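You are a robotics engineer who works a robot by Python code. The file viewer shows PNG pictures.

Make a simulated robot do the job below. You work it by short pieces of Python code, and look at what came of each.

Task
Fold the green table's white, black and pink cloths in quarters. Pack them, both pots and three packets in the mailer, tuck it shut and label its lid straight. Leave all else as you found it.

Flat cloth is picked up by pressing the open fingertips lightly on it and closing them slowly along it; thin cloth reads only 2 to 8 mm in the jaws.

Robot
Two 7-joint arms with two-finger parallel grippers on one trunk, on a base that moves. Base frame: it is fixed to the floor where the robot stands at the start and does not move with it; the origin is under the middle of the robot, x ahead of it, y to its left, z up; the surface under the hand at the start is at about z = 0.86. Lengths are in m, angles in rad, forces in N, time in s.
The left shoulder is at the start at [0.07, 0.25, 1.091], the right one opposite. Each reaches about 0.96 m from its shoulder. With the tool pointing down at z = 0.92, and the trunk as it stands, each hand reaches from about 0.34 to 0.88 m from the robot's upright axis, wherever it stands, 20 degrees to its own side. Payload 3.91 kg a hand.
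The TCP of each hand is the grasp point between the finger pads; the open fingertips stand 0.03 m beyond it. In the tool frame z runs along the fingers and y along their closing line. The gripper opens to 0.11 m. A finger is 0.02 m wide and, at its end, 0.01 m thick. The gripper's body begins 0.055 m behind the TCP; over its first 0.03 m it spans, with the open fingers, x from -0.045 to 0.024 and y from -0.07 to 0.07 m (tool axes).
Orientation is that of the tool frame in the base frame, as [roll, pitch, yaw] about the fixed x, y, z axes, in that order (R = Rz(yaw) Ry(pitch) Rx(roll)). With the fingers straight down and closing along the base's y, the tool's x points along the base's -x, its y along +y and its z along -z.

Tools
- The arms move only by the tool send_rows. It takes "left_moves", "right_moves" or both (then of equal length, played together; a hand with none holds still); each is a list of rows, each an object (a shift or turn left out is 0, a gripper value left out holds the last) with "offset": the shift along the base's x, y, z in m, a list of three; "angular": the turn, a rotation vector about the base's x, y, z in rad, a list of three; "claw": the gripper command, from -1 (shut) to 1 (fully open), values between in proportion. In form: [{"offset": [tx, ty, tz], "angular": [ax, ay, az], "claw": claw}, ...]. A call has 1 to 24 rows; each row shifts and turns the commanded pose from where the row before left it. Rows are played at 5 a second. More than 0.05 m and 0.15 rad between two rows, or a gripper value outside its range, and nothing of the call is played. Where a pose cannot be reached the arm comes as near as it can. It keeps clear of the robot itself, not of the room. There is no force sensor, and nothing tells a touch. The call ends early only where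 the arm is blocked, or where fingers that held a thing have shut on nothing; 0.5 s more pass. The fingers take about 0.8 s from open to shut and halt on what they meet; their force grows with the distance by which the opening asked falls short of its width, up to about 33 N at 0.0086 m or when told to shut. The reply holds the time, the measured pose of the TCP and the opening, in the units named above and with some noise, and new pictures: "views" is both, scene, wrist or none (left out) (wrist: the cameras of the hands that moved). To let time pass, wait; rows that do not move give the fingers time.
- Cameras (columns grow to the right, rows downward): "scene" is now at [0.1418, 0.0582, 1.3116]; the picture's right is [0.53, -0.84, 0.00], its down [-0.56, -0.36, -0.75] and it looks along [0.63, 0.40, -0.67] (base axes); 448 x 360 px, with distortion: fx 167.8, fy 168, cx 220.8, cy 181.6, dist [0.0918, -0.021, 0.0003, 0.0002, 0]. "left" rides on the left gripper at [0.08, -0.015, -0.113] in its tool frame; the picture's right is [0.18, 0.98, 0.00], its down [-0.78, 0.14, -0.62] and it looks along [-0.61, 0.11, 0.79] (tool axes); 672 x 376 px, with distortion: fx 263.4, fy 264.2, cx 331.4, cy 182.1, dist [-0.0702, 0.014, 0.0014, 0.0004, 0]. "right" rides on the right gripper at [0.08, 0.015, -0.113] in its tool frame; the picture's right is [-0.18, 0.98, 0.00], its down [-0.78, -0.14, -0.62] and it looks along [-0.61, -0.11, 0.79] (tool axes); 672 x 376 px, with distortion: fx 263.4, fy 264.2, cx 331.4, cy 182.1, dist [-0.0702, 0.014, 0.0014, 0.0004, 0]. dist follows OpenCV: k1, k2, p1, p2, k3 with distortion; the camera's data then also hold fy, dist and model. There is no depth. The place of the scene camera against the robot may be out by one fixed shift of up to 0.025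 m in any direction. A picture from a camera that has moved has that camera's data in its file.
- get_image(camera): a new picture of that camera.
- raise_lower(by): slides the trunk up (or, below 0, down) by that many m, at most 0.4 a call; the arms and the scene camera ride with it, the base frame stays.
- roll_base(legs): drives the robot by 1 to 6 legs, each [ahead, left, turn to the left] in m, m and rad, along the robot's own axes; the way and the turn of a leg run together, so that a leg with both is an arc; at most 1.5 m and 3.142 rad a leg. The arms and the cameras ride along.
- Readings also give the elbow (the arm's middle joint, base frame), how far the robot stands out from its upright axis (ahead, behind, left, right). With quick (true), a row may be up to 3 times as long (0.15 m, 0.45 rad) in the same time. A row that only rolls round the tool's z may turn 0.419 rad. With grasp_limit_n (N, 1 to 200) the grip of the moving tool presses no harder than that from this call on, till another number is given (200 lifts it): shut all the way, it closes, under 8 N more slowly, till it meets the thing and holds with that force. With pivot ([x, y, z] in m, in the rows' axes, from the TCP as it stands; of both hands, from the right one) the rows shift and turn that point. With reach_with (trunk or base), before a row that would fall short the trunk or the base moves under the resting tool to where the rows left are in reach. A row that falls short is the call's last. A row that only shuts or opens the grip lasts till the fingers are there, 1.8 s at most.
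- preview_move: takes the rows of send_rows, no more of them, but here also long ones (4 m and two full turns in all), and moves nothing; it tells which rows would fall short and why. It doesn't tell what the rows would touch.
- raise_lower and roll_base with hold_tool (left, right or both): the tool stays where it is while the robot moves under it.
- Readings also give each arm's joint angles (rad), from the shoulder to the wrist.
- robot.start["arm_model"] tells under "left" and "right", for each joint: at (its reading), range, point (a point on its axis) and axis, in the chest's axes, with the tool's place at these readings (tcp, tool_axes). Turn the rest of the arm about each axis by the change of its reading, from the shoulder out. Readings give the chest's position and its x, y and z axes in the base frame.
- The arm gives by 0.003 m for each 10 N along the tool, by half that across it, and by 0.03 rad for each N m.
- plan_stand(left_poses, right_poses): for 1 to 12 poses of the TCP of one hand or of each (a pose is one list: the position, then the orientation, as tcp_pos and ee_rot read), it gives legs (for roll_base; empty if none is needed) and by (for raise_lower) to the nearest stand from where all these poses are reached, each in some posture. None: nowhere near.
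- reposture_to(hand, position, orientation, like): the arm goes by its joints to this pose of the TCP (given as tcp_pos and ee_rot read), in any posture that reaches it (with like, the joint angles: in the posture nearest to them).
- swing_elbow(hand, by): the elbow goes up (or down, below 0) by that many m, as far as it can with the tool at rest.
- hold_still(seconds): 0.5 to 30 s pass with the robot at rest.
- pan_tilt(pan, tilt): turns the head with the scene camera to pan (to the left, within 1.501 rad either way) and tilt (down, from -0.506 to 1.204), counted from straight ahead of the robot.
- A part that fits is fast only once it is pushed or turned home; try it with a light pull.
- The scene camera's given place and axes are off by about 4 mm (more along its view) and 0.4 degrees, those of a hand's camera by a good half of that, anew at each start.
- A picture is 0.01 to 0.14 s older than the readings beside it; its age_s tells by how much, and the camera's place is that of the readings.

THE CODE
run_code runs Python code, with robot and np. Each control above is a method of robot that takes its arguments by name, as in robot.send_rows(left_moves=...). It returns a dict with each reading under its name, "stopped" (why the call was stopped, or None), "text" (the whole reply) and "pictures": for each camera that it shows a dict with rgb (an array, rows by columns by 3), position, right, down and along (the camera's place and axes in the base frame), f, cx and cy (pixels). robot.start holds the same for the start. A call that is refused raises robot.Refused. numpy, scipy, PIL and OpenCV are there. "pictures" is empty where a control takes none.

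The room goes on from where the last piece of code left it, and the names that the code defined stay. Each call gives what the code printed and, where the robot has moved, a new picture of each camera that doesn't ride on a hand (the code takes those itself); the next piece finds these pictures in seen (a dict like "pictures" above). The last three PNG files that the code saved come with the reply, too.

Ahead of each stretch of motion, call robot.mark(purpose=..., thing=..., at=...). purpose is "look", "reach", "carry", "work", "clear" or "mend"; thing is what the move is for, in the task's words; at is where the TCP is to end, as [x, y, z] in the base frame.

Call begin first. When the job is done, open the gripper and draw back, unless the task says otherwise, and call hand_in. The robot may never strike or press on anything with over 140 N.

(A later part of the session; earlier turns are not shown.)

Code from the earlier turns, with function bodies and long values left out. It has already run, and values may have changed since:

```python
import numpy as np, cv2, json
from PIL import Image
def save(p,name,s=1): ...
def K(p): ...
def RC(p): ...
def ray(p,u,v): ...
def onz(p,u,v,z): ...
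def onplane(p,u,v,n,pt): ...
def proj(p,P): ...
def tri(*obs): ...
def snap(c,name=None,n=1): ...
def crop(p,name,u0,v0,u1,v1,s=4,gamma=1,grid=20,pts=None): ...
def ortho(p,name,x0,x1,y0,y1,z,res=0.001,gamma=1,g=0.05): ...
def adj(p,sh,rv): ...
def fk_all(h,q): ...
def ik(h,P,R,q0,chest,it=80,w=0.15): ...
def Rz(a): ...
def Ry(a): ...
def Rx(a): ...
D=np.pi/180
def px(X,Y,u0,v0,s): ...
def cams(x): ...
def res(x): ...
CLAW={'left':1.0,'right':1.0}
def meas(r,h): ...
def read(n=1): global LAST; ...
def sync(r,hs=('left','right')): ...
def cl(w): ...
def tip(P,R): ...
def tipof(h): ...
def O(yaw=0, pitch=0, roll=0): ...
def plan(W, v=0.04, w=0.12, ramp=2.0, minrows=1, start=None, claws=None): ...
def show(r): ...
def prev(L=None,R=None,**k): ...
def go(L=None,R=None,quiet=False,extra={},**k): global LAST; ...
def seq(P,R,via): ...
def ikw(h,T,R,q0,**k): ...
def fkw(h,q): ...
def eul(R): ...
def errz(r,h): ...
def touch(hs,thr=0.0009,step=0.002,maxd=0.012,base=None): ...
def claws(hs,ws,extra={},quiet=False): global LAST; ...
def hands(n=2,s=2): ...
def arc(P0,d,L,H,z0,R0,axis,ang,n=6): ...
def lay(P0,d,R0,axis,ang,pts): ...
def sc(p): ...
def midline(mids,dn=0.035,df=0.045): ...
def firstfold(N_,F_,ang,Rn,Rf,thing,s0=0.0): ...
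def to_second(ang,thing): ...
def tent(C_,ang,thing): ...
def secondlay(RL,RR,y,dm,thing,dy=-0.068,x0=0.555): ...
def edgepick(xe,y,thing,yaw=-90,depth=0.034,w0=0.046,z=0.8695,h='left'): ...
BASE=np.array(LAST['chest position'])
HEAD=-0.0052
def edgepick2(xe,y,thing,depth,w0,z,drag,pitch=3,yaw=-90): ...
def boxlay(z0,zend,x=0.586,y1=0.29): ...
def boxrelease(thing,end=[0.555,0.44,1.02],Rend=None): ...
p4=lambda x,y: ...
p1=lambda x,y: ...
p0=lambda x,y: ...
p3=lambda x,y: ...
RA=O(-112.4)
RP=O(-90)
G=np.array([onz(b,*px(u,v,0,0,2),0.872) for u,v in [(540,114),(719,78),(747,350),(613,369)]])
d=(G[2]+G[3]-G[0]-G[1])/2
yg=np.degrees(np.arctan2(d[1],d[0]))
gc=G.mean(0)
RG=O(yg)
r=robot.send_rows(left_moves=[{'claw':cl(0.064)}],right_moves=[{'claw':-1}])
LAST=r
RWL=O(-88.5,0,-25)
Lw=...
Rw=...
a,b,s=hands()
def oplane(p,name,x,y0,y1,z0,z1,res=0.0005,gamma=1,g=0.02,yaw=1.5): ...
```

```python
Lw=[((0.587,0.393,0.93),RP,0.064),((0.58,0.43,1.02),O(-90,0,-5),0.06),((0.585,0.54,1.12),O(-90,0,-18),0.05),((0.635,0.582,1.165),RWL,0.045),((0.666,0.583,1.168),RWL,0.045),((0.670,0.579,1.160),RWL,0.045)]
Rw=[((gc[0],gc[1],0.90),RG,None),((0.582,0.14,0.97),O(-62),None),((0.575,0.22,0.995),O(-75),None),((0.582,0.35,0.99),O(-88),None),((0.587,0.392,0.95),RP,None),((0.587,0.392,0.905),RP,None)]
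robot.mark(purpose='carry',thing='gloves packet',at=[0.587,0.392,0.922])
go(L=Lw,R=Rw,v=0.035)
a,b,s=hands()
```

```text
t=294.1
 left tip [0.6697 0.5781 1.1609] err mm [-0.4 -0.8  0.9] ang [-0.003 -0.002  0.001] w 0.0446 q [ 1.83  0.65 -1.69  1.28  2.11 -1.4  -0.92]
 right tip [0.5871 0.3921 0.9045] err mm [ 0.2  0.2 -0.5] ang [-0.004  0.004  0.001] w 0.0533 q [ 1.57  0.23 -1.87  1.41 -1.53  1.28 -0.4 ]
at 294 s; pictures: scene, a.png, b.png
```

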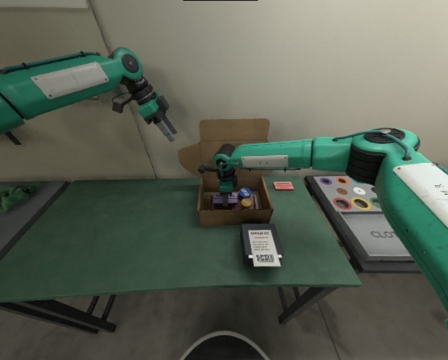

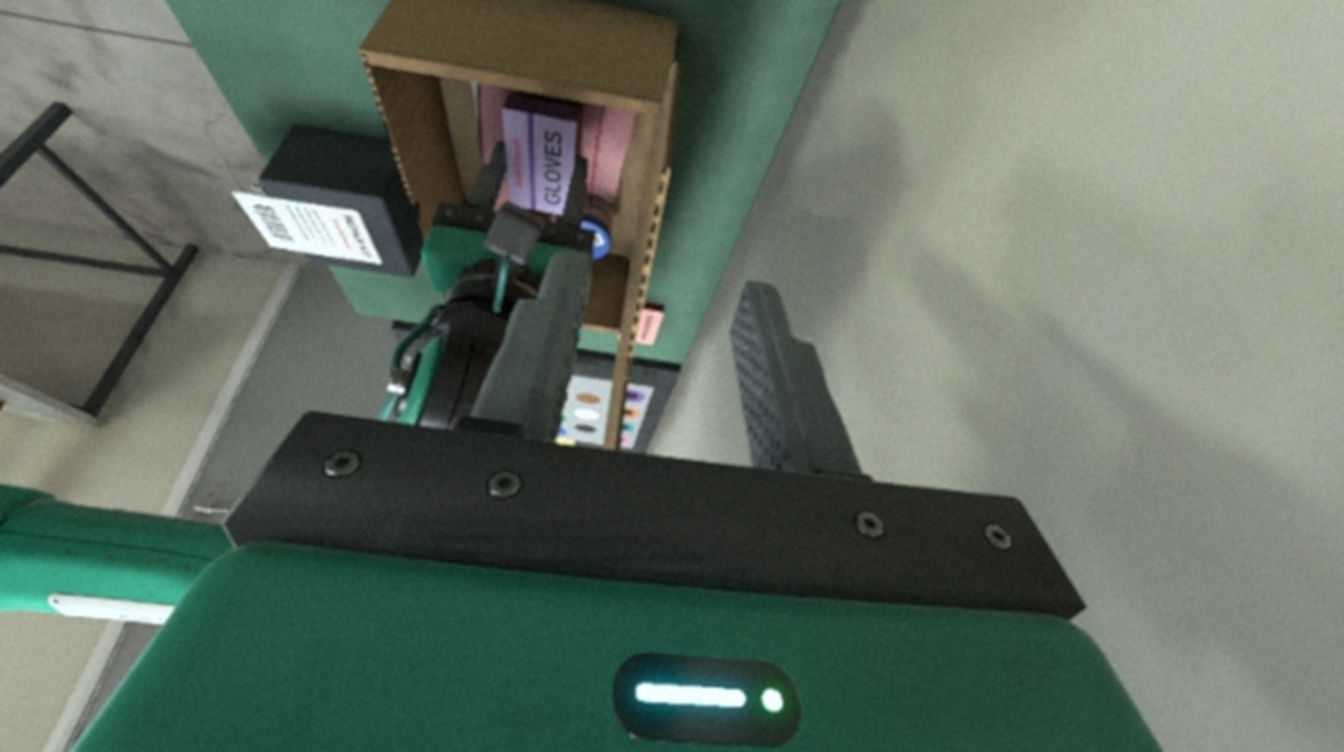

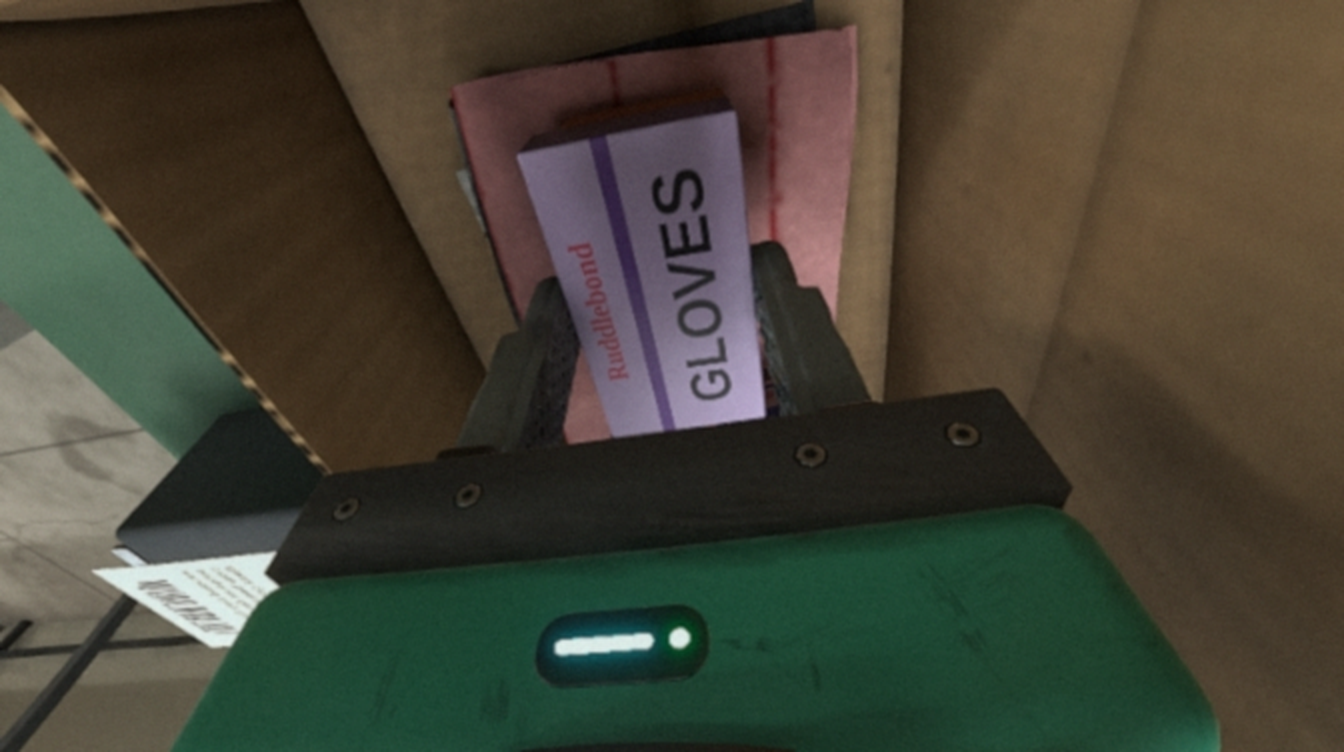

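```python
aL1=a
go(R=[((0.587,0.392,0.8915),RP,None)],v=0.015)
RS=O(-90,0,20)
Rw=[((0.587,0.392,0.93),RP,0.068),((0.58,0.35,0.99),O(-90,0,2),0.07),((0.575,0.21,0.99),O(-90,0,12),0.072),((0.60,0.08,0.955),RS,0.075),((0.69,0.062,0.925),RS,0.075),((0.706,0.072,0.90),RS,0.075)]
_=prev(R=Rw)
# clearance of the camera from the right wing along the path
rows,end,path=plan({'right':Rw})
for p,M in zip(*path['right']):
    c=p+M@np.array([0.08,0.015,-0.113]); w=p+M@np.array([0.024,0.07,-0.07]); print((p+0.03*M[:,2]).round(3),'cam',c.round(3),'body',w.round(3))
```

```text
t=295.1
 left tip [0.6695 0.5785 1.1601] err mm [-0.5 -0.4  0.1] ang [-0.003  0.     0.002] w 0.0446 q [ 1.83  0.65 -1.69  1.29  2.11 -1.4  -0.92]
 right tip [0.5869 0.3922 0.8917] err mm [0.  0.3 0.2] ang [-0.004  0.004  0.001] w 0.0533 q [ 1.55  0.22 -1.89  1.4  -1.53  1.25 -0.41]
15 rows: every row is in reach
[0.587 0.392 0.892] cam [0.602 0.472 1.034] body [0.657 0.416 0.992]
[0.587 0.392 0.902] cam [0.602 0.472 1.045] body [0.657 0.416 1.002]
[0.587 0.392 0.931] cam [0.602 0.472 1.074] body [0.657 0.416 1.031]
[0.583 0.375 0.972] cam [0.598 0.452 1.117] body [0.653 0.397 1.073]
[0.58  0.345 0.99 ] cam [0.595 0.418 1.136] body [0.65  0.364 1.091]
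[0.578 0.309 0.99 ] cam [0.593 0.375 1.14 ] body [0.648 0.323 1.092]
[0.576 0.266 0.99 ] cam [0.591 0.325 1.143] body [0.646 0.276 1.092]
[0.575 0.224 0.99 ] cam [0.59  0.275 1.146] body [0.645 0.228 1.093]
[0.576 0.182 0.988] cam [0.591 0.226 1.146] body [0.646 0.182 1.091]
[0.582 0.136 0.978] cam [0.597 0.174 1.138] body [0.652 0.132 1.081]
[0.591 0.097 0.965] cam [0.606 0.129 1.126] body [0.661 0.089 1.067]
[0.604 0.077 0.953] cam [0.619 0.104 1.114] body [0.674 0.066 1.055]
[0.641 0.067 0.942] cam [0.656 0.094 1.104] body [0.711 0.056 1.045]
[0.684 0.062 0.929] cam [0.699 0.088 1.091] body [0.754 0.051 1.031]
[0.702 0.068 0.909] cam [0.717 0.094 1.071] body [0.772 0.056 1.011]
[0.706 0.072 0.9  ] cam [0.721 0.098 1.062] body [0.776 0.06  1.002]
at 295 s; pictures: scene
```

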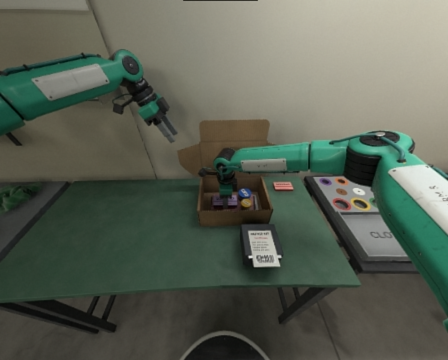

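```python
robot.mark(purpose='clear',thing='gloves packet',at=[0.587,0.392,0.96])
claws(['right'],[0.068],quiet=True)
robot.mark(purpose='reach',thing='spreaders packet',at=[0.705,0.085,0.892])
Rw[-1]=((0.704,0.072,0.90),RS,0.075)
go(R=Rw)
a,b,s=hands()
oplane(s,'o.png',0.677,0.12,0.62,0.90,1.25,gamma=0.8)
```

```text
t=299.8
 left tip [0.6699 0.5774 1.1604] err mm [-0.1 -1.6  0.4] ang [-0.002  0.     0.002] w 0.0446 q [ 1.83  0.65 -1.69  1.28  2.11 -1.4  -0.92]
 right tip [0.7043 0.072  0.9   ] err mm [0.4 0.1 0. ] ang [-0.003  0.001  0.003] w 0.0744 q [ 1.44  0.68 -1.71  0.99 -1.19  1.24 -1.37]
at 300 s; pictures: scene, a.png, b.png, o.png
```

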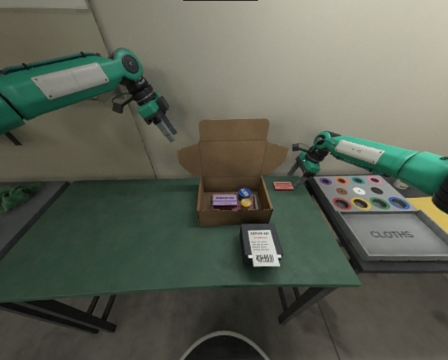

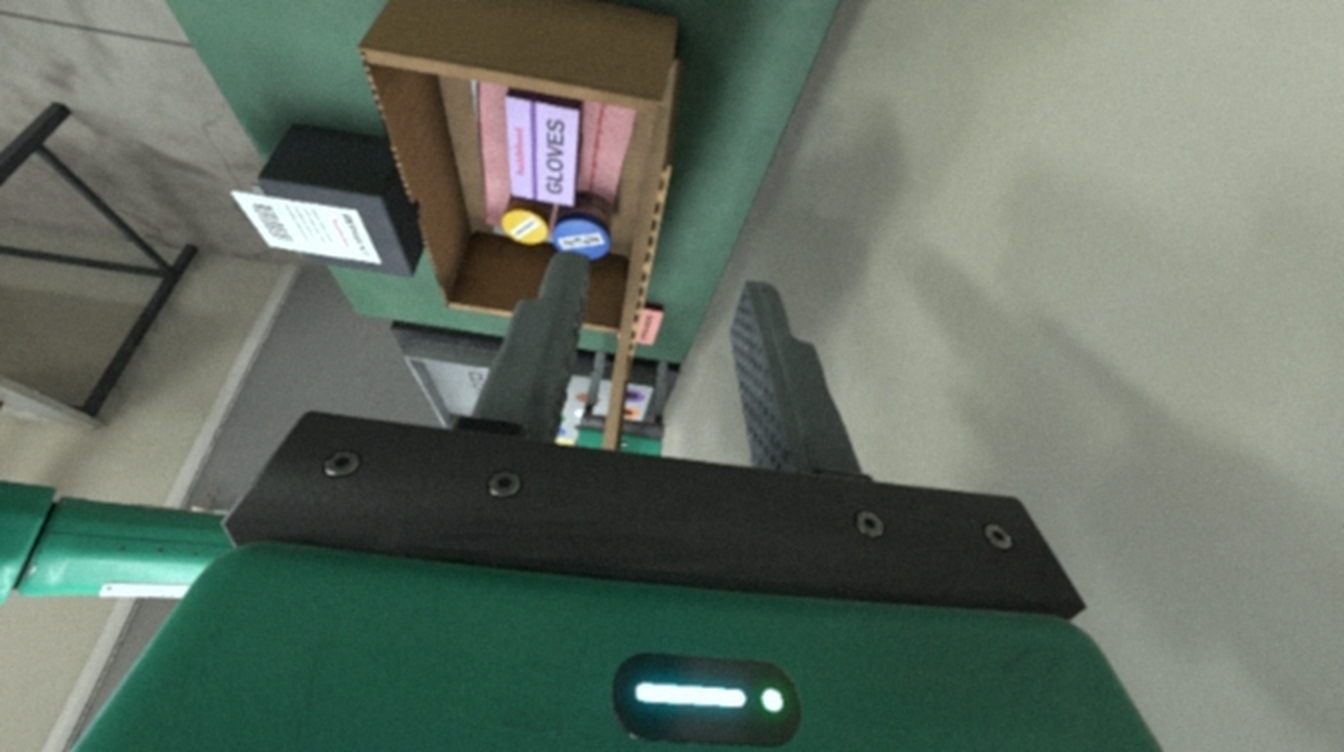

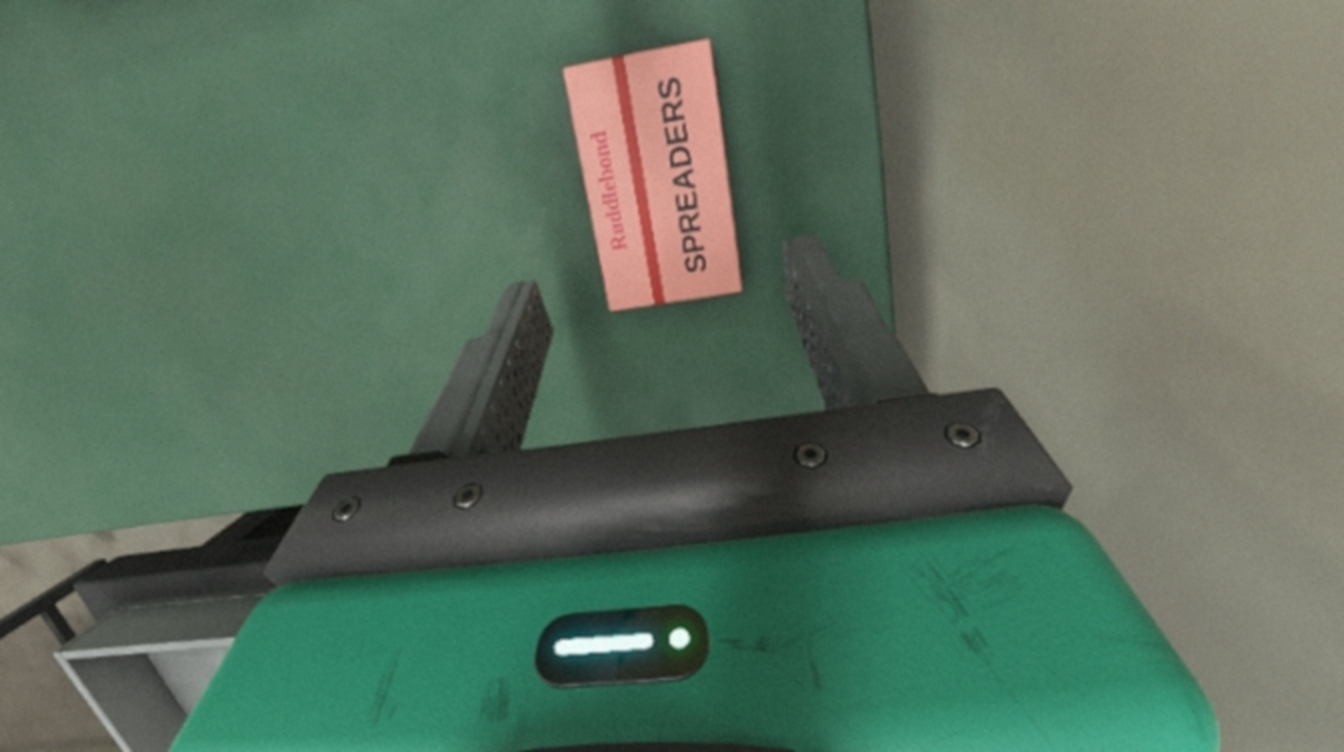

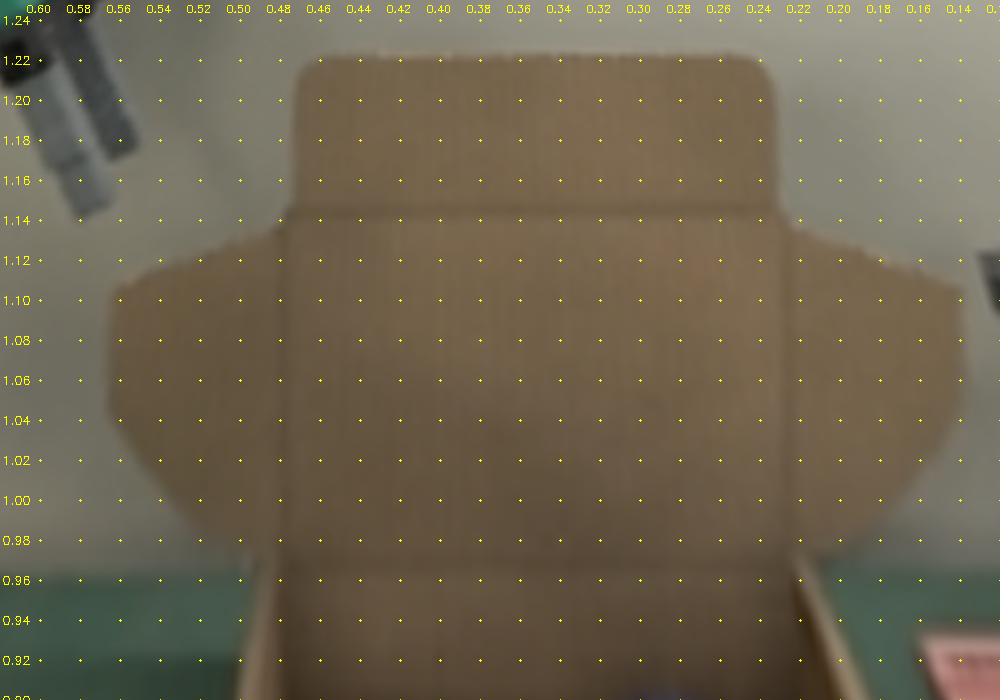

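```python
sF=s; aL2=a
S=np.array([onz(b,*px(u,v,0,0,2),0.870) for u,v in [(563,68),(709,39),(742,291),(609,311)]]);print(S,S.mean(0))
d=(S[2]+S[3]-S[0]-S[1])/2; ys=np.degrees(np.arctan2(d[1],d[0])); print(ys,np.linalg.norm(d))
scn=S.mean(0); assert abs(scn[0]-0.706)<0.008 and abs(ys+90)<5
RS=Rz((ys+90)*D)@O(-90,0,20)
gp=scn+0.015*d/np.linalg.norm(d); gp[2]=0.8645; print(gp)
go(R=[(gp,RS,0.074)],v=0.02)
claws(['right'],[0.0])
a,b,s=hands()
```

```text
[[0.6805 0.1464 0.87  ]
 [0.7297 0.1462 0.87  ]
 [0.7299 0.0622 0.87  ]
 [0.68   0.0623 0.87  ]] [0.705  0.1043 0.87  ]
-90.12907375471192 0.08400046651111559
[0.705  0.0893 0.8645]
t=300.9
 left tip [0.67   0.5773 1.1603] err mm [-0.  -1.7  0.3] ang [-0.002  0.     0.   ] w 0.0446 q [ 1.83  0.65 -1.69  1.28  2.11 -1.4  -0.92]
 right tip [0.7055 0.0898 0.864 ] err mm [ 0.6  0.7 -0.5] ang [-0.004  0.003  0.002] w 0.0744 q [ 1.39  0.64 -1.71  0.96 -1.2   1.19 -1.37]
t=302.8
 left tip [0.6698 0.5774 1.1604] err mm [-0.2 -1.6  0.4] ang [-0.002  0.     0.   ] w 0.0446 q [ 1.83  0.65 -1.69  1.28  2.11 -1.4  -0.92]
 right tip [0.7052 0.0899 0.8645] err mm [0.2 0.7 0. ] ang [-0.003  0.002 -0.001] w 0.0485 q [ 1.39  0.64 -1.71  0.96 -1.2   1.19 -1.37]
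at 303 s; pictures: scene, a.png, b.png
```

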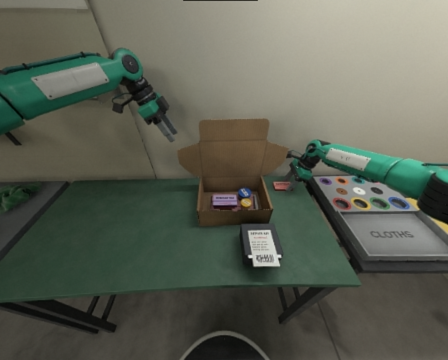

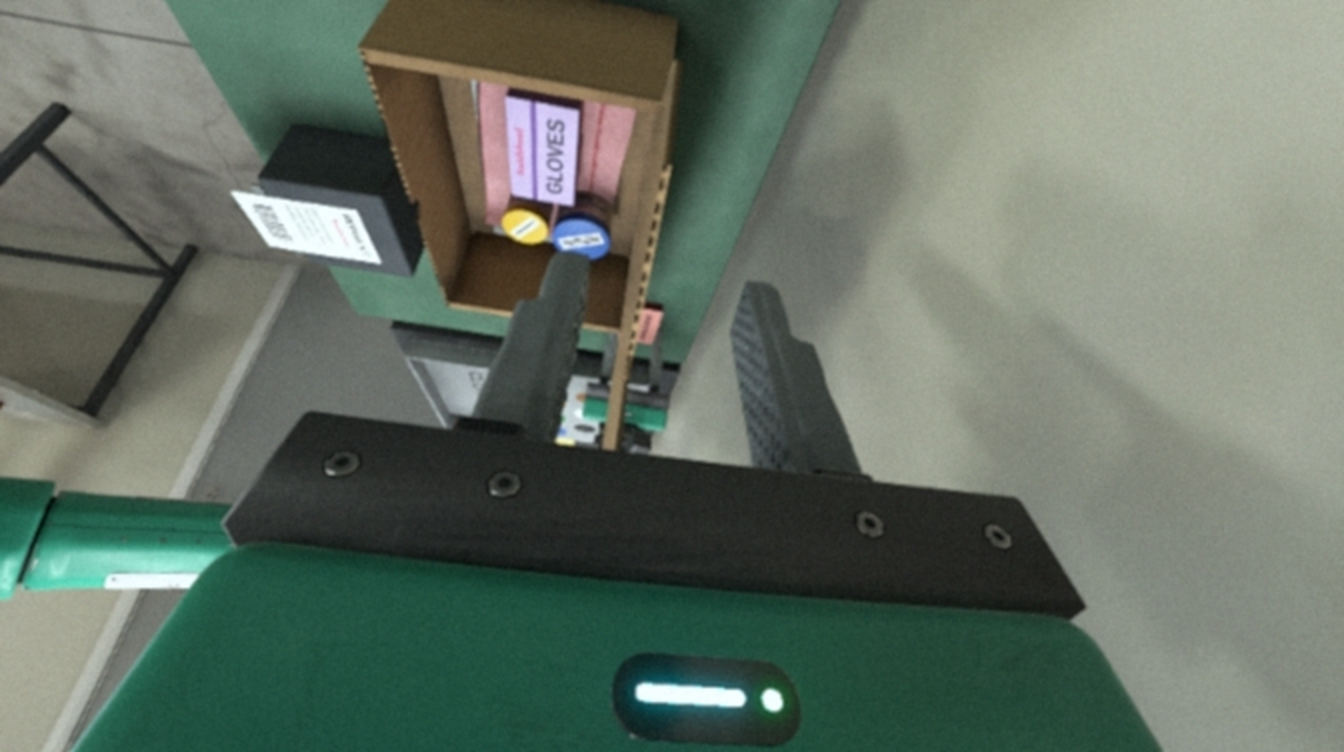

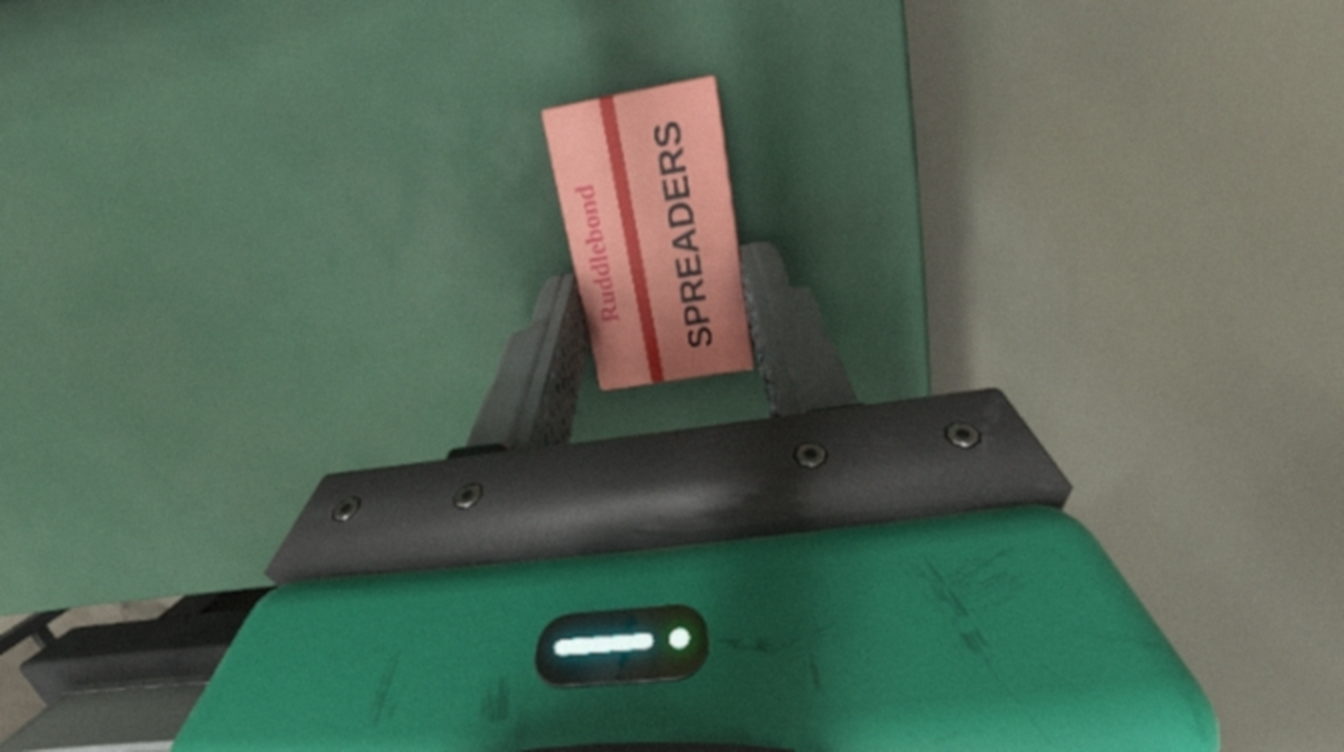

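```python
Rw=[((0.70,0.08,0.89),RS,None),((0.63,0.075,0.94),RS,None),((0.583,0.115,0.985),RS,None),((0.578,0.22,0.995),RS,None),((0.584,0.345,0.985),RS,None),((0.587,0.376,0.945),RS,None),((0.587,0.377,0.9085),RS,None)]
_=prev(R=Rw)
robot.mark(purpose='carry',thing='spreaders packet',at=[0.587,0.367,0.937])
go(R=Rw,v=[0.03,0.04,0.04,0.04,0.04,0.03,0.02])
a,b,s=hands()
```

```text
15 rows: every row is in reach
t=306.6
 left tip [0.6695 0.5783 1.1601] err mm [-0.6 -0.6  0.1] ang [-0.003 -0.002  0.003] w 0.0446 q [ 1.83  0.65 -1.68  1.28  2.1  -1.4  -0.92]
 right tip [0.5873 0.3784 0.9102] err mm [0.2 1.4 1.7] ang [-0.    -0.003 -0.001] w 0.0485 q [ 1.51  0.44 -1.79  1.53 -1.44  1.01 -0.55]
at 307 s; pictures: scene, a.png, b.png
```

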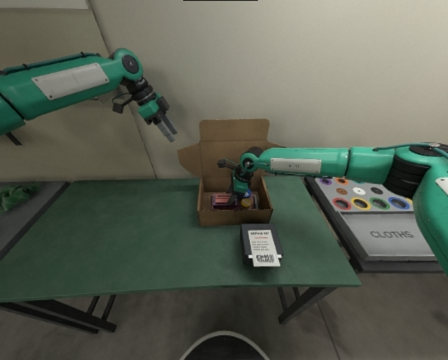

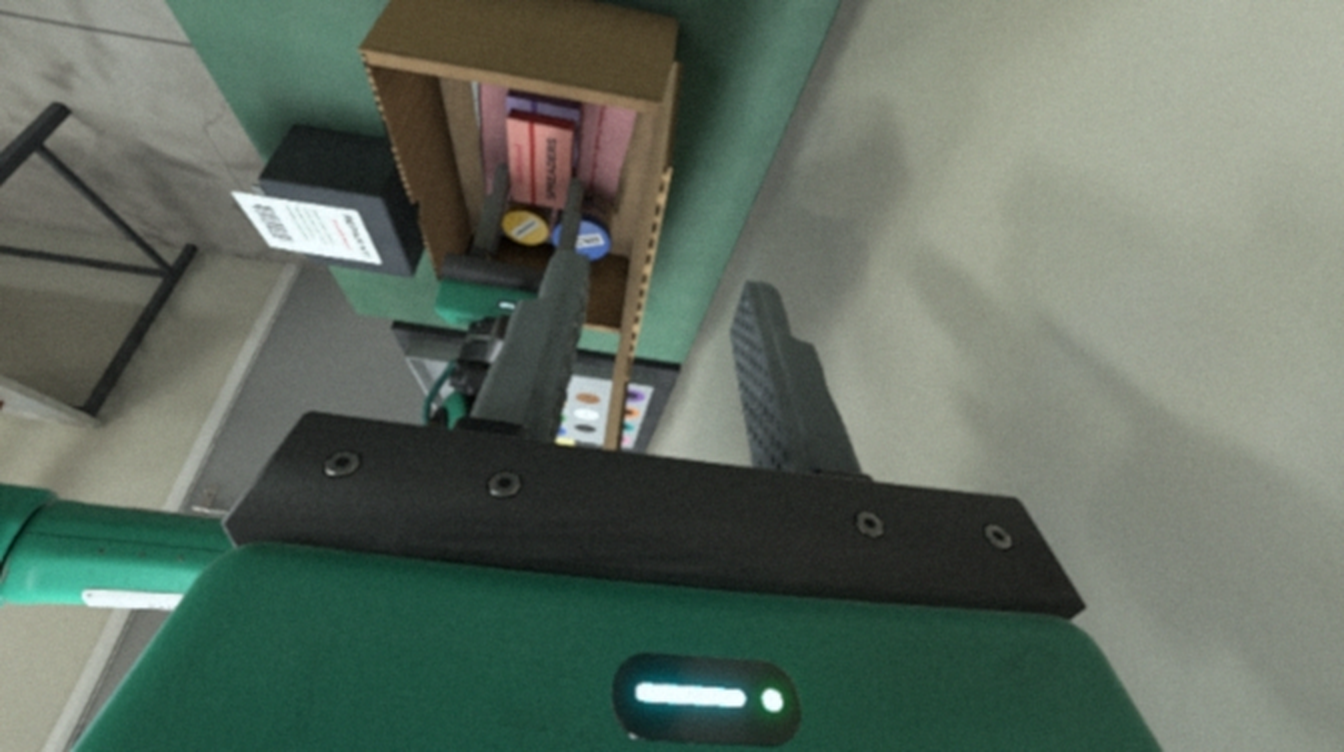

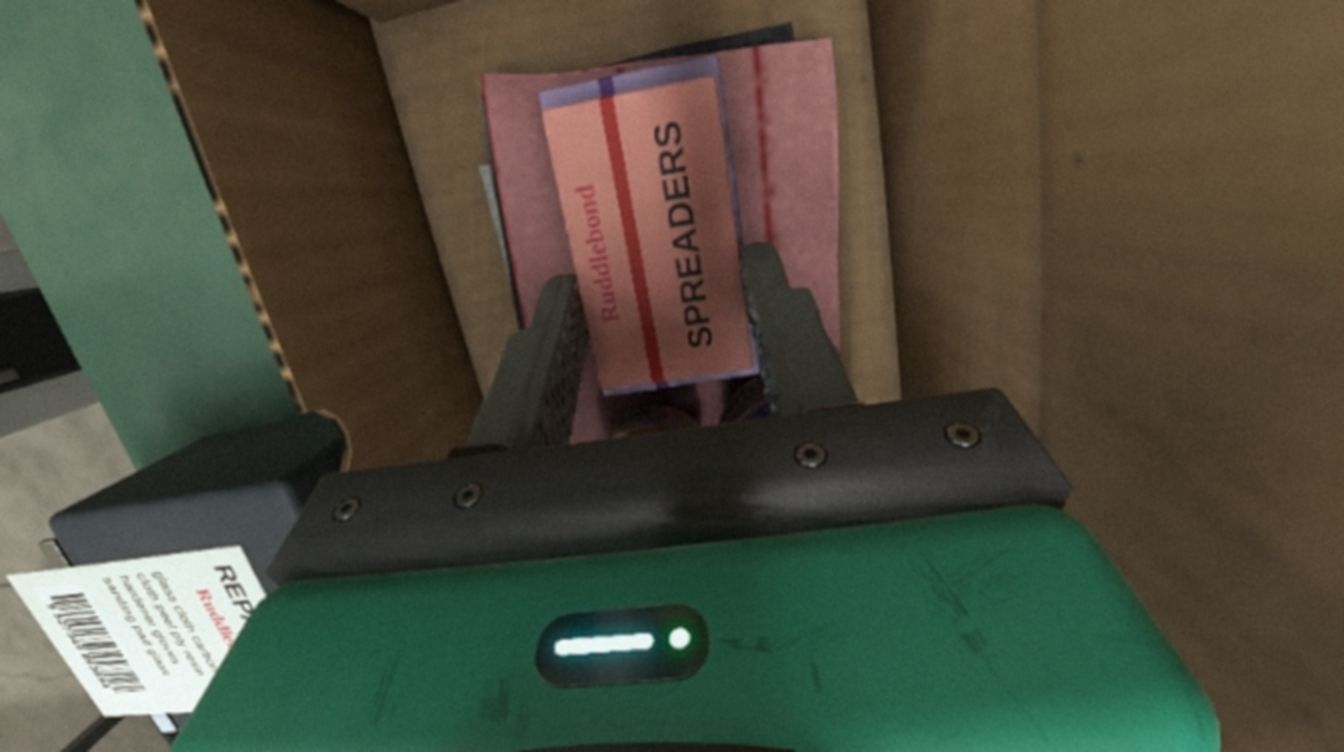

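```python
print(BASE,HEAD)
aa=aL2
crop(aa,'c.png',170,0,370,230,5,0.8)
for nm,(u,v),z in [('FL top',(362,50),0.962),('FR top',(447,306),0.962),('inner back L',(657,100),0.962),('wing top outer',(668,168),1.108),('wing low outer',(677,63),1.047),('wing top inner',(637,335),1.137)]:
    print(nm,onz(aa,*px(u,v,0,0,2),z).round(4))
for h in ['left','right']:
    print(h,[np.round(j['range'],2).tolist() for j in robot.start['arm_model'][h]['joints']] if 'joints' in robot.start['arm_model'][h] else robot.start['arm_model'][h].keys())
```

```text
[-0.0325  0.3988  1.2403] -0.0052
FL top [0.4819 0.4915 0.962 ]
FR top [0.4858 0.202  0.962 ]
inner back L [0.6636 0.4982 0.962 ]
wing top outer [0.6672 0.5778 1.108 ]
wing low outer [0.6657 0.5787 1.047 ]
wing top inner [0.6694 0.5079 1.137 ]
left dict_keys(['at', 'range', 'point', 'axis', 'slides', 'tcp', 'tool_axes'])
right dict_keys(['at', 'range', 'point', 'axis', 'slides', 'tcp', 'tool_axes'])
at 307 s; pictures: c.png
```

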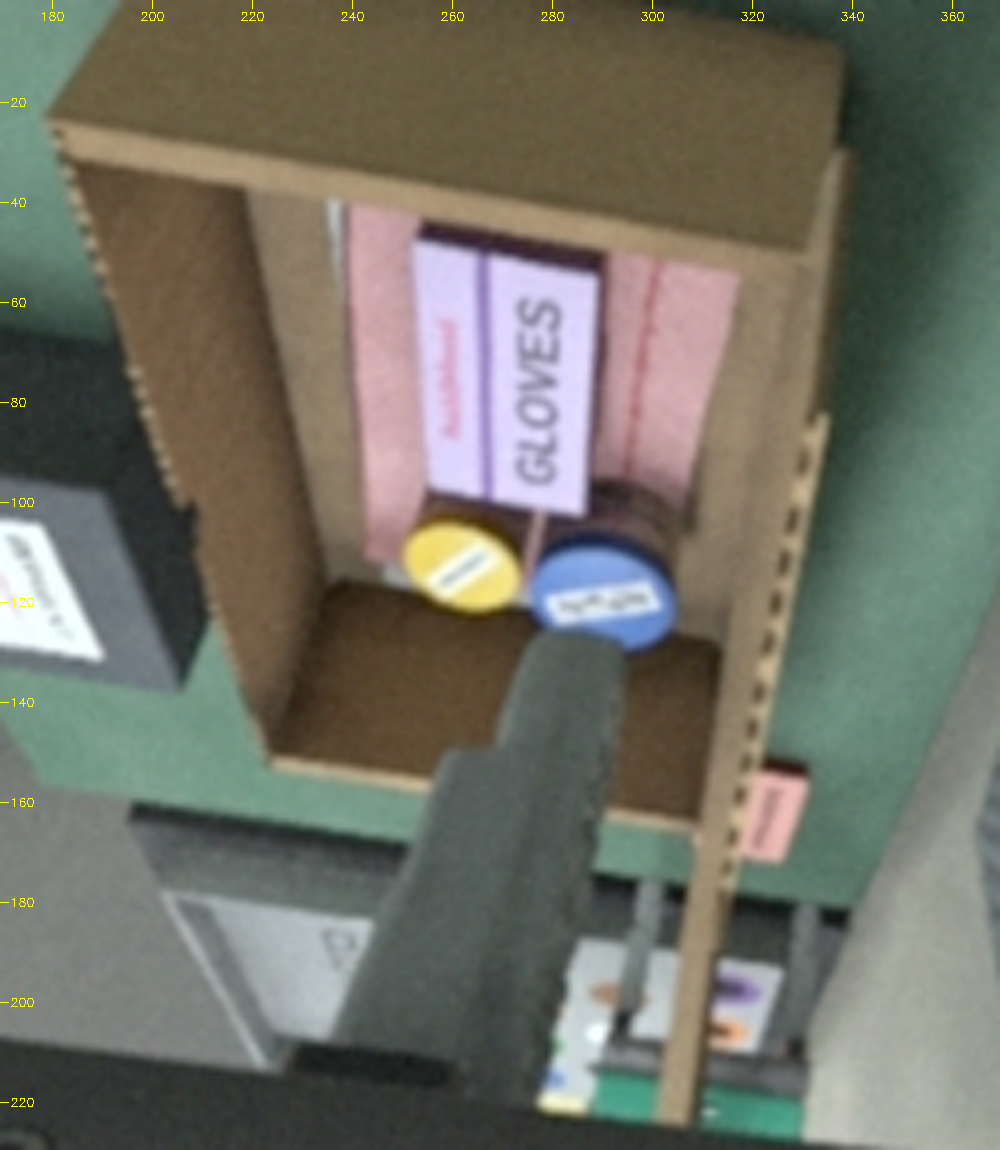

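```python
f=lambda X_,Y_:px(X_,Y_,170,0,5)
for z in (0.962,0.97):
  print(z)
  for nm,uv in [('FL outer',(48,119)),('FL inner',(75,162)),('left outer mid',(450,178)),('left inner mid',(450,212)),('left outer back',(812,228)),('left inner back',(805,254)),('FR outer',(270,768)),('FR inner',(275,758)),('right outer back',(697,832)),('right inner back',(697,820))]:
    print(' ',nm,onz(aa,*f(*uv),z).round(4))
print('BL bottom',onz(aa,*f(843,45),0.866).round(4))
print('floor FR',onz(aa,*f(338,582),0.868).round(4),'floor BR',onz(aa,*f(720,640),0.868).round(4))
print(aa['position'])
print(robot.start['arm_model']['left']['range'],robot.start['arm_model']['right']['range'])
ortho(aa,'o.png',0.28,0.75,0.15,0.6,0.966,0.0005,0.8,g=0.02)
ortho(b,'o2.png',0.28,0.75,0.15,0.6,0.958,0.0005,0.6,g=0.02)
```

```text
0.962
  FL outer [0.4806 0.4928 0.962 ]
  FL inner [0.4842 0.4821 0.962 ]
  left outer mid [0.5786 0.498  0.962 ]
  left inner mid [0.5783 0.4885 0.962 ]
  left outer back [0.6672 0.5054 0.962 ]
  left inner back [0.6669 0.4979 0.962 ]
  FR outer [0.4865 0.1998 0.962 ]
  FR inner [0.4902 0.2089 0.962 ]
  right outer back [0.6729 0.2067 0.962 ]
  right inner back [0.6718 0.2168 0.962 ]
0.97
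  FL outer [0.4853 0.4987 0.97  ]
  FL inner [0.4888 0.4883 0.97  ]
  left outer mid [0.5807 0.5038 0.97  ]
  left inner mid [0.5803 0.4946 0.97  ]
  left outer back [0.6668 0.511  0.97  ]
  left inner back [0.6665 0.5037 0.97  ]
  FR outer [0.4911 0.2138 0.97  ]
  FR inner [0.4947 0.2226 0.97  ]
  right outer back [0.6724 0.2204 0.97  ]
  right inner back [0.6713 0.2303 0.97  ]
BL bottom [0.6693 0.4984 0.866 ]
floor FR [0.4937 0.2143 0.868 ] floor BR [0.6699 0.2227 0.868 ]
[0.6534 0.7099 1.2551]
[[-1.15192, 2.96706], [-0.40143, 2.56563], [-2.56563, 2.56563], [0.03491, 2.51327], [-2.86234, 2.86234], [-2.00713, 2.00713], [-3.00197, 3.00197]] [[-1.15192, 2.96706], [-0.40143, 2.56563], [-2.56563, 2.56563], [0.03491, 2.51327], [-2.86234, 2.86234], [-2.00713, 2.00713], [-3.00197, 3.00197]]
at 307 s; pictures: o.png, o2.png
```

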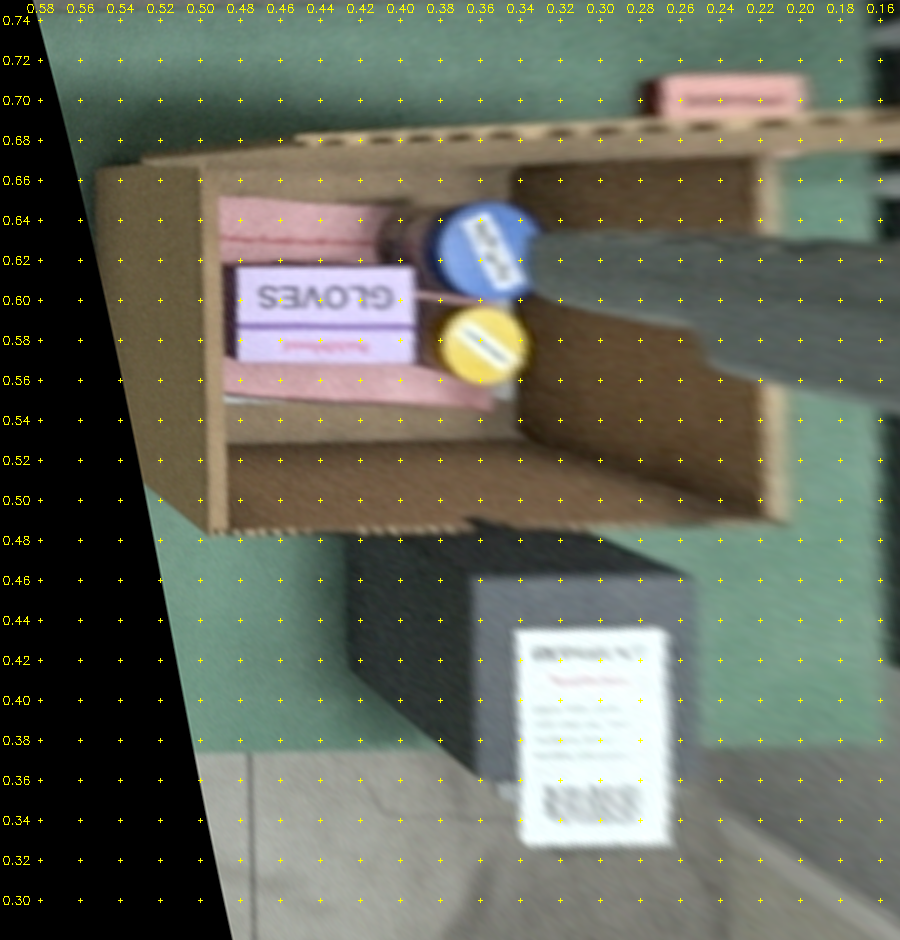

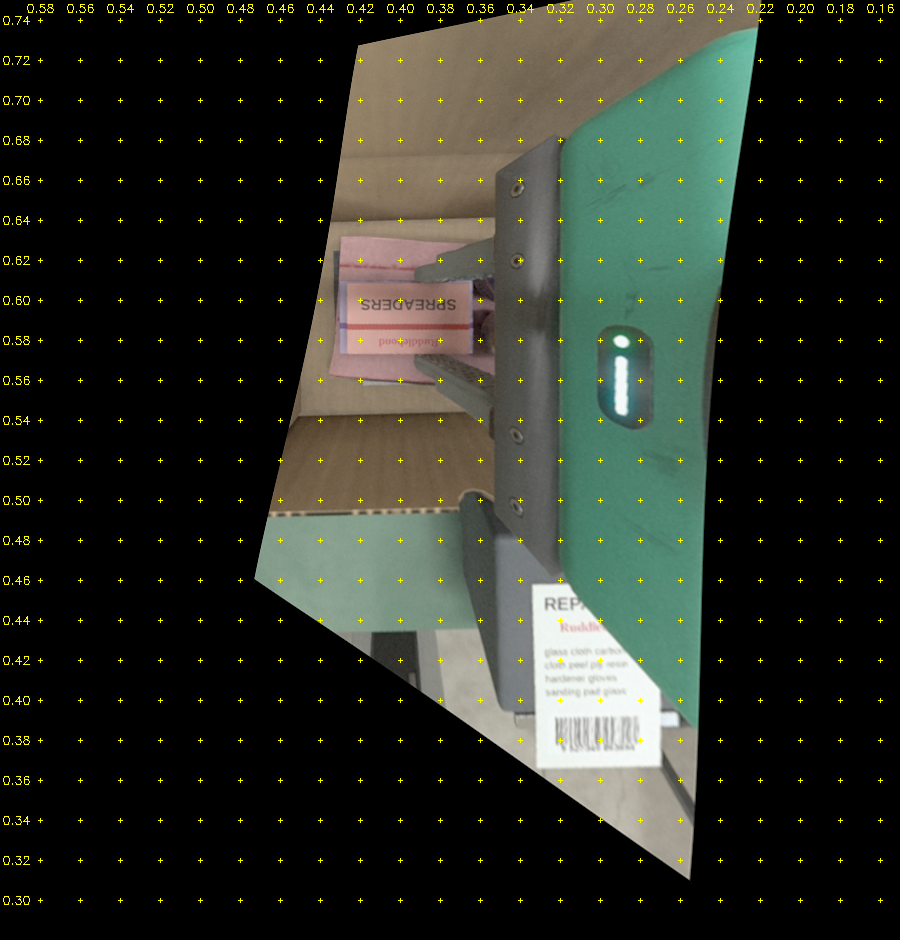

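```python
BY=1.2*D
WH={'left':np.array([0.669,0.488,0.966]),'right':np.array([0.677,0.236,0.960])}
AL={'left':25,'right':22}; SS={'left':0.066,'right':0.070}; HH={'left':0.122,'right':0.121}
def wing(h,phi,th,back=0.0):
    sg=1 if h=='left' else -1
    R0=O(-90,0,-sg*AL[h]); p0=np.array([0,sg*SS[h],HH[h]])-back*R0[:,2]
    M=Rz(BY)@Ry(-th*D)@Rz(sg*phi*D)
    return WH[h]+M@p0, M@R0
seq=[(0,0),(20,0),(40,0),(60,0),(80,2),(95,6),(98,14),(98,26),(97,38),(94,48)]
for h in ['left','right']:
    q=np.array(LAST[h+'_joint angles'])
    for ph,th in seq:
        T,R=wing(h,ph,th); q,e,m,el=ikw(h,T,R,q); print(h,ph,th,T.round(3),np.round(e,4),np.round(m,2),q.round(2),el.round(2))
Rapp=[((0.587,0.368,0.94),RS,0.064),((0.58,0.32,1.02),RS,0.06),((0.585,0.19,1.11),RS,0.05),((0.64,0.145,1.155),wing('right',0,0)[1],0.045),wing('right',0,0,0.07)+(0.045,)]
_=prev(R=Rapp+[wing('right',*x) for x in seq])
_=prev(L=[wing('left',*x) for x in seq])
```

```text
left 0 0 [0.668 0.554 1.088] 0.0 0.62 [ 1.58  0.64 -1.47  1.33  1.89 -1.39 -0.87] [0.37 0.87 1.25]
left 20 0 [0.645 0.55  1.088] 0.0 0.72 [ 1.56  0.72 -1.44  1.55  1.72 -1.29 -0.38] [0.35 0.89 1.24]
left 40 0 [0.626 0.538 1.088] 0.0 0.76 [ 1.57  0.75 -1.46  1.72  1.54 -1.25  0.14] [0.34 0.9  1.25]
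left 60 0 [0.611 0.52  1.088] 0.0 0.69 [ 1.62  0.71 -1.51  1.83  1.37 -1.29  0.65] [0.35 0.89 1.26]
left 80 2 [0.6   0.498 1.086] 0.0 0.63 [ 1.69  0.62 -1.61  1.88  1.24 -1.37  1.16] [0.37 0.86 1.28]
left 95 6 [0.591 0.481 1.08 ] 0.0 0.57 [ 1.75  0.53 -1.71  1.91  1.16 -1.43  1.55] [0.39 0.83 1.3 ]
left 98 14 [0.576 0.477 1.069] 0.0 0.49 [ 1.72  0.52 -1.75  2.02  0.97 -1.47  1.75] [0.39 0.82 1.29]
left 98 26 [0.557 0.476 1.047] 0.0 0.36 [ 1.62  0.51 -1.78  2.15  0.63 -1.58  1.9 ] [0.39 0.82 1.25]
left 97 38 [0.542 0.477 1.022] 0.0 0.28 [ 1.37  0.52 -1.73  2.21  0.2  -1.73  1.86] [0.38 0.83 1.17]
left 94 48 [0.534 0.481 0.999] 0.0 0.3 [ 0.89  0.55 -1.44  2.21 -0.31 -1.67  1.51] [0.31 0.84 1.02]
right 0 0 [0.678 0.166 1.081] 0.0 0.59 [ 1.67  0.68 -1.62  1.23 -1.17  1.42 -1.07] [ 0.35 -0.09  1.27]
right 20 0 [0.654 0.17  1.081] 0.0 0.7 [ 1.65  0.79 -1.58  1.47 -1.31  1.3  -0.59] [ 0.33 -0.12  1.26]
right 40 0 [0.633 0.181 1.081] 0.0 0.76 [ 1.64  0.83 -1.56  1.65 -1.49  1.25 -0.08] [ 0.31 -0.14  1.26]
right 60 0 [0.617 0.2   1.081] 0.0 0.73 [ 1.66  0.82 -1.58  1.78 -1.66  1.27  0.43] [ 0.32 -0.13  1.27]
right 80 2 [0.604 0.222 1.079] 0.0 0.64 [ 1.7   0.76 -1.64  1.87 -1.81  1.32  0.95] [ 0.33 -0.12  1.28]
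right 95 6 [0.595 0.24  1.073] 0.0 0.58 [ 1.74  0.69 -1.72  1.94 -1.93  1.37  1.36] [ 0.35 -0.1   1.29]
right 98 14 [0.58  0.244 1.061] 0.0 0.46 [ 1.73  0.7  -1.76  2.06 -2.14  1.36  1.57] [ 0.35 -0.1   1.29]
right 98 26 [0.561 0.243 1.038] 0.0 0.31 [ 1.66  0.73 -1.84  2.2  -2.49  1.4   1.77] [ 0.34 -0.11  1.26]
right 97 38 [0.548 0.242 1.013] 0.0004 0.0 [ 1.63  0.7  -2.03  2.28 -2.86  1.45  1.99] [ 0.35 -0.1   1.25]
right 94 48 [0.54  0.238 0.989] 0.04 0.0 [ 1.94  0.32 -2.57  2.28 -2.86  1.51  2.59] [0.4  0.03 1.36]
35 rows: right hand would fall short: row 17, 18 (row 17: joint 3, 5 at its end (1 is at the shoulder); short by 0.015 m and 0.087 rad; another posture of the arm reaches the last pose; with reach_with the robot looks for a place from which the rows are in reach)
25 rows: every row is in reach
at 309 s; pictures: scene
```

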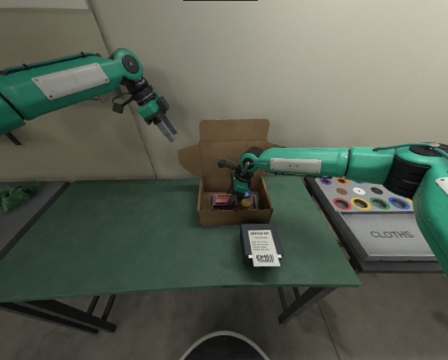

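```python
B0=BASE.copy()
for dx,dz in [(0,0),(0,-0.08),(0,-0.15),(-0.06,-0.08),(-0.06,-0.15)]:
  for al in (15,22):
    AL['right']=al; BASE=B0+np.array([dx,0,dz]); q=np.array(LAST['right_joint angles']); out=[]
    for ph,th in seq[:-1]+[(95,43),(94,48)]:
        T,R=wing('right',ph,th); q,e,m,el=ikw('right',T,R,q); out.append((ph,th,round(float(e),3),round(float(m),2),round(float(q[3]),2),round(float(q[4]),2)))
    print(dx,dz,al,out[0],out[-3:],el.round(2))
BASE=B0.copy()
```

```text
0 0 15 (0, 0, 0.0, 0.56, 1.24, -1.24) [(97, 38, 0.0, 0.16, 2.26, -2.7), (95, 43, 0.002, 0.0, 2.28, -2.86), (94, 48, 0.041, 0.0, 2.29, -2.86)] [ 0.36 -0.07  1.29]
0 0 22 (0, 0, 0.0, 0.59, 1.23, -1.17) [(97, 38, 0.0, 0.0, 2.28, -2.86), (95, 43, 0.037, 0.0, 2.29, -2.86), (94, 48, 0.04, 0.0, 2.28, -2.86)] [0.4  0.03 1.36]
0 -0.08 15 (0, 0, 0.0, 0.47, 1.18, -1.14) [(97, 38, 0.0, 0.22, 2.29, -2.49), (95, 43, 0.0, 0.18, 2.33, -2.66), (94, 48, 0.0, 0.04, 2.36, -2.83)] [ 0.33 -0.12  1.19]
0 -0.08 22 (0, 0, 0.0, 0.5, 1.18, -1.08) [(97, 38, 0.0, 0.18, 2.33, -2.66), (95, 43, 0.0, 0.03, 2.36, -2.83), (94, 48, 0.03, 0.0, 2.37, -2.86)] [ 0.35 -0.08  1.26]
0 -0.15 15 (0, 0, 0.0, 0.39, 1.09, -1.04) [(97, 38, 0.0, 0.23, 2.28, -2.29), (95, 43, 0.0, 0.17, 2.34, -2.45), (94, 48, 0.0, 0.13, 2.38, -2.62)] [ 0.32 -0.12  1.16]
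0 -0.15 22 (0, 0, 0.0, 0.42, 1.09, -0.99) [(97, 38, 0.0, 0.18, 2.33, -2.46), (95, 43, 0.0, 0.14, 2.38, -2.63), (94, 48, 0.0, 0.06, 2.4, -2.8)] [ 0.33 -0.12  1.17]
-0.06 -0.08 15 (0, 0, 0.0, 0.42, 0.83, -1.13) [(97, 38, 0.0, 0.39, 2.12, -2.47), (95, 43, 0.0, 0.22, 2.16, -2.64), (94, 48, 0.0, 0.06, 2.19, -2.8)] [ 0.28 -0.11  1.18]
-0.06 -0.08 22 (0, 0, 0.0, 0.44, 0.83, -1.06) [(97, 38, 0.0, 0.22, 2.16, -2.65), (95, 43, 0.0, 0.05, 2.19, -2.81), (94, 48, 0.028, 0.0, 2.2, -2.86)] [ 0.29 -0.09  1.23]
-0.06 -0.15 15 (0, 0, 0.0, 0.32, 0.71, -1.05) [(97, 38, 0.0, 0.4, 2.11, -2.3), (95, 43, 0.0, 0.35, 2.17, -2.46), (94, 48, 0.0, 0.24, 2.21, -2.62)] [ 0.27 -0.12  1.15]
-0.06 -0.15 22 (0, 0, 0.0, 0.34, 0.71, -0.98) [(97, 38, 0.0, 0.35, 2.16, -2.47), (95, 43, 0.0, 0.23, 2.21, -2.64), (94, 48, 0.0, 0.06, 2.24, -2.8)] [ 0.27 -0.11  1.16]
at 309 s; pictures: none, as the robot has not moved
```

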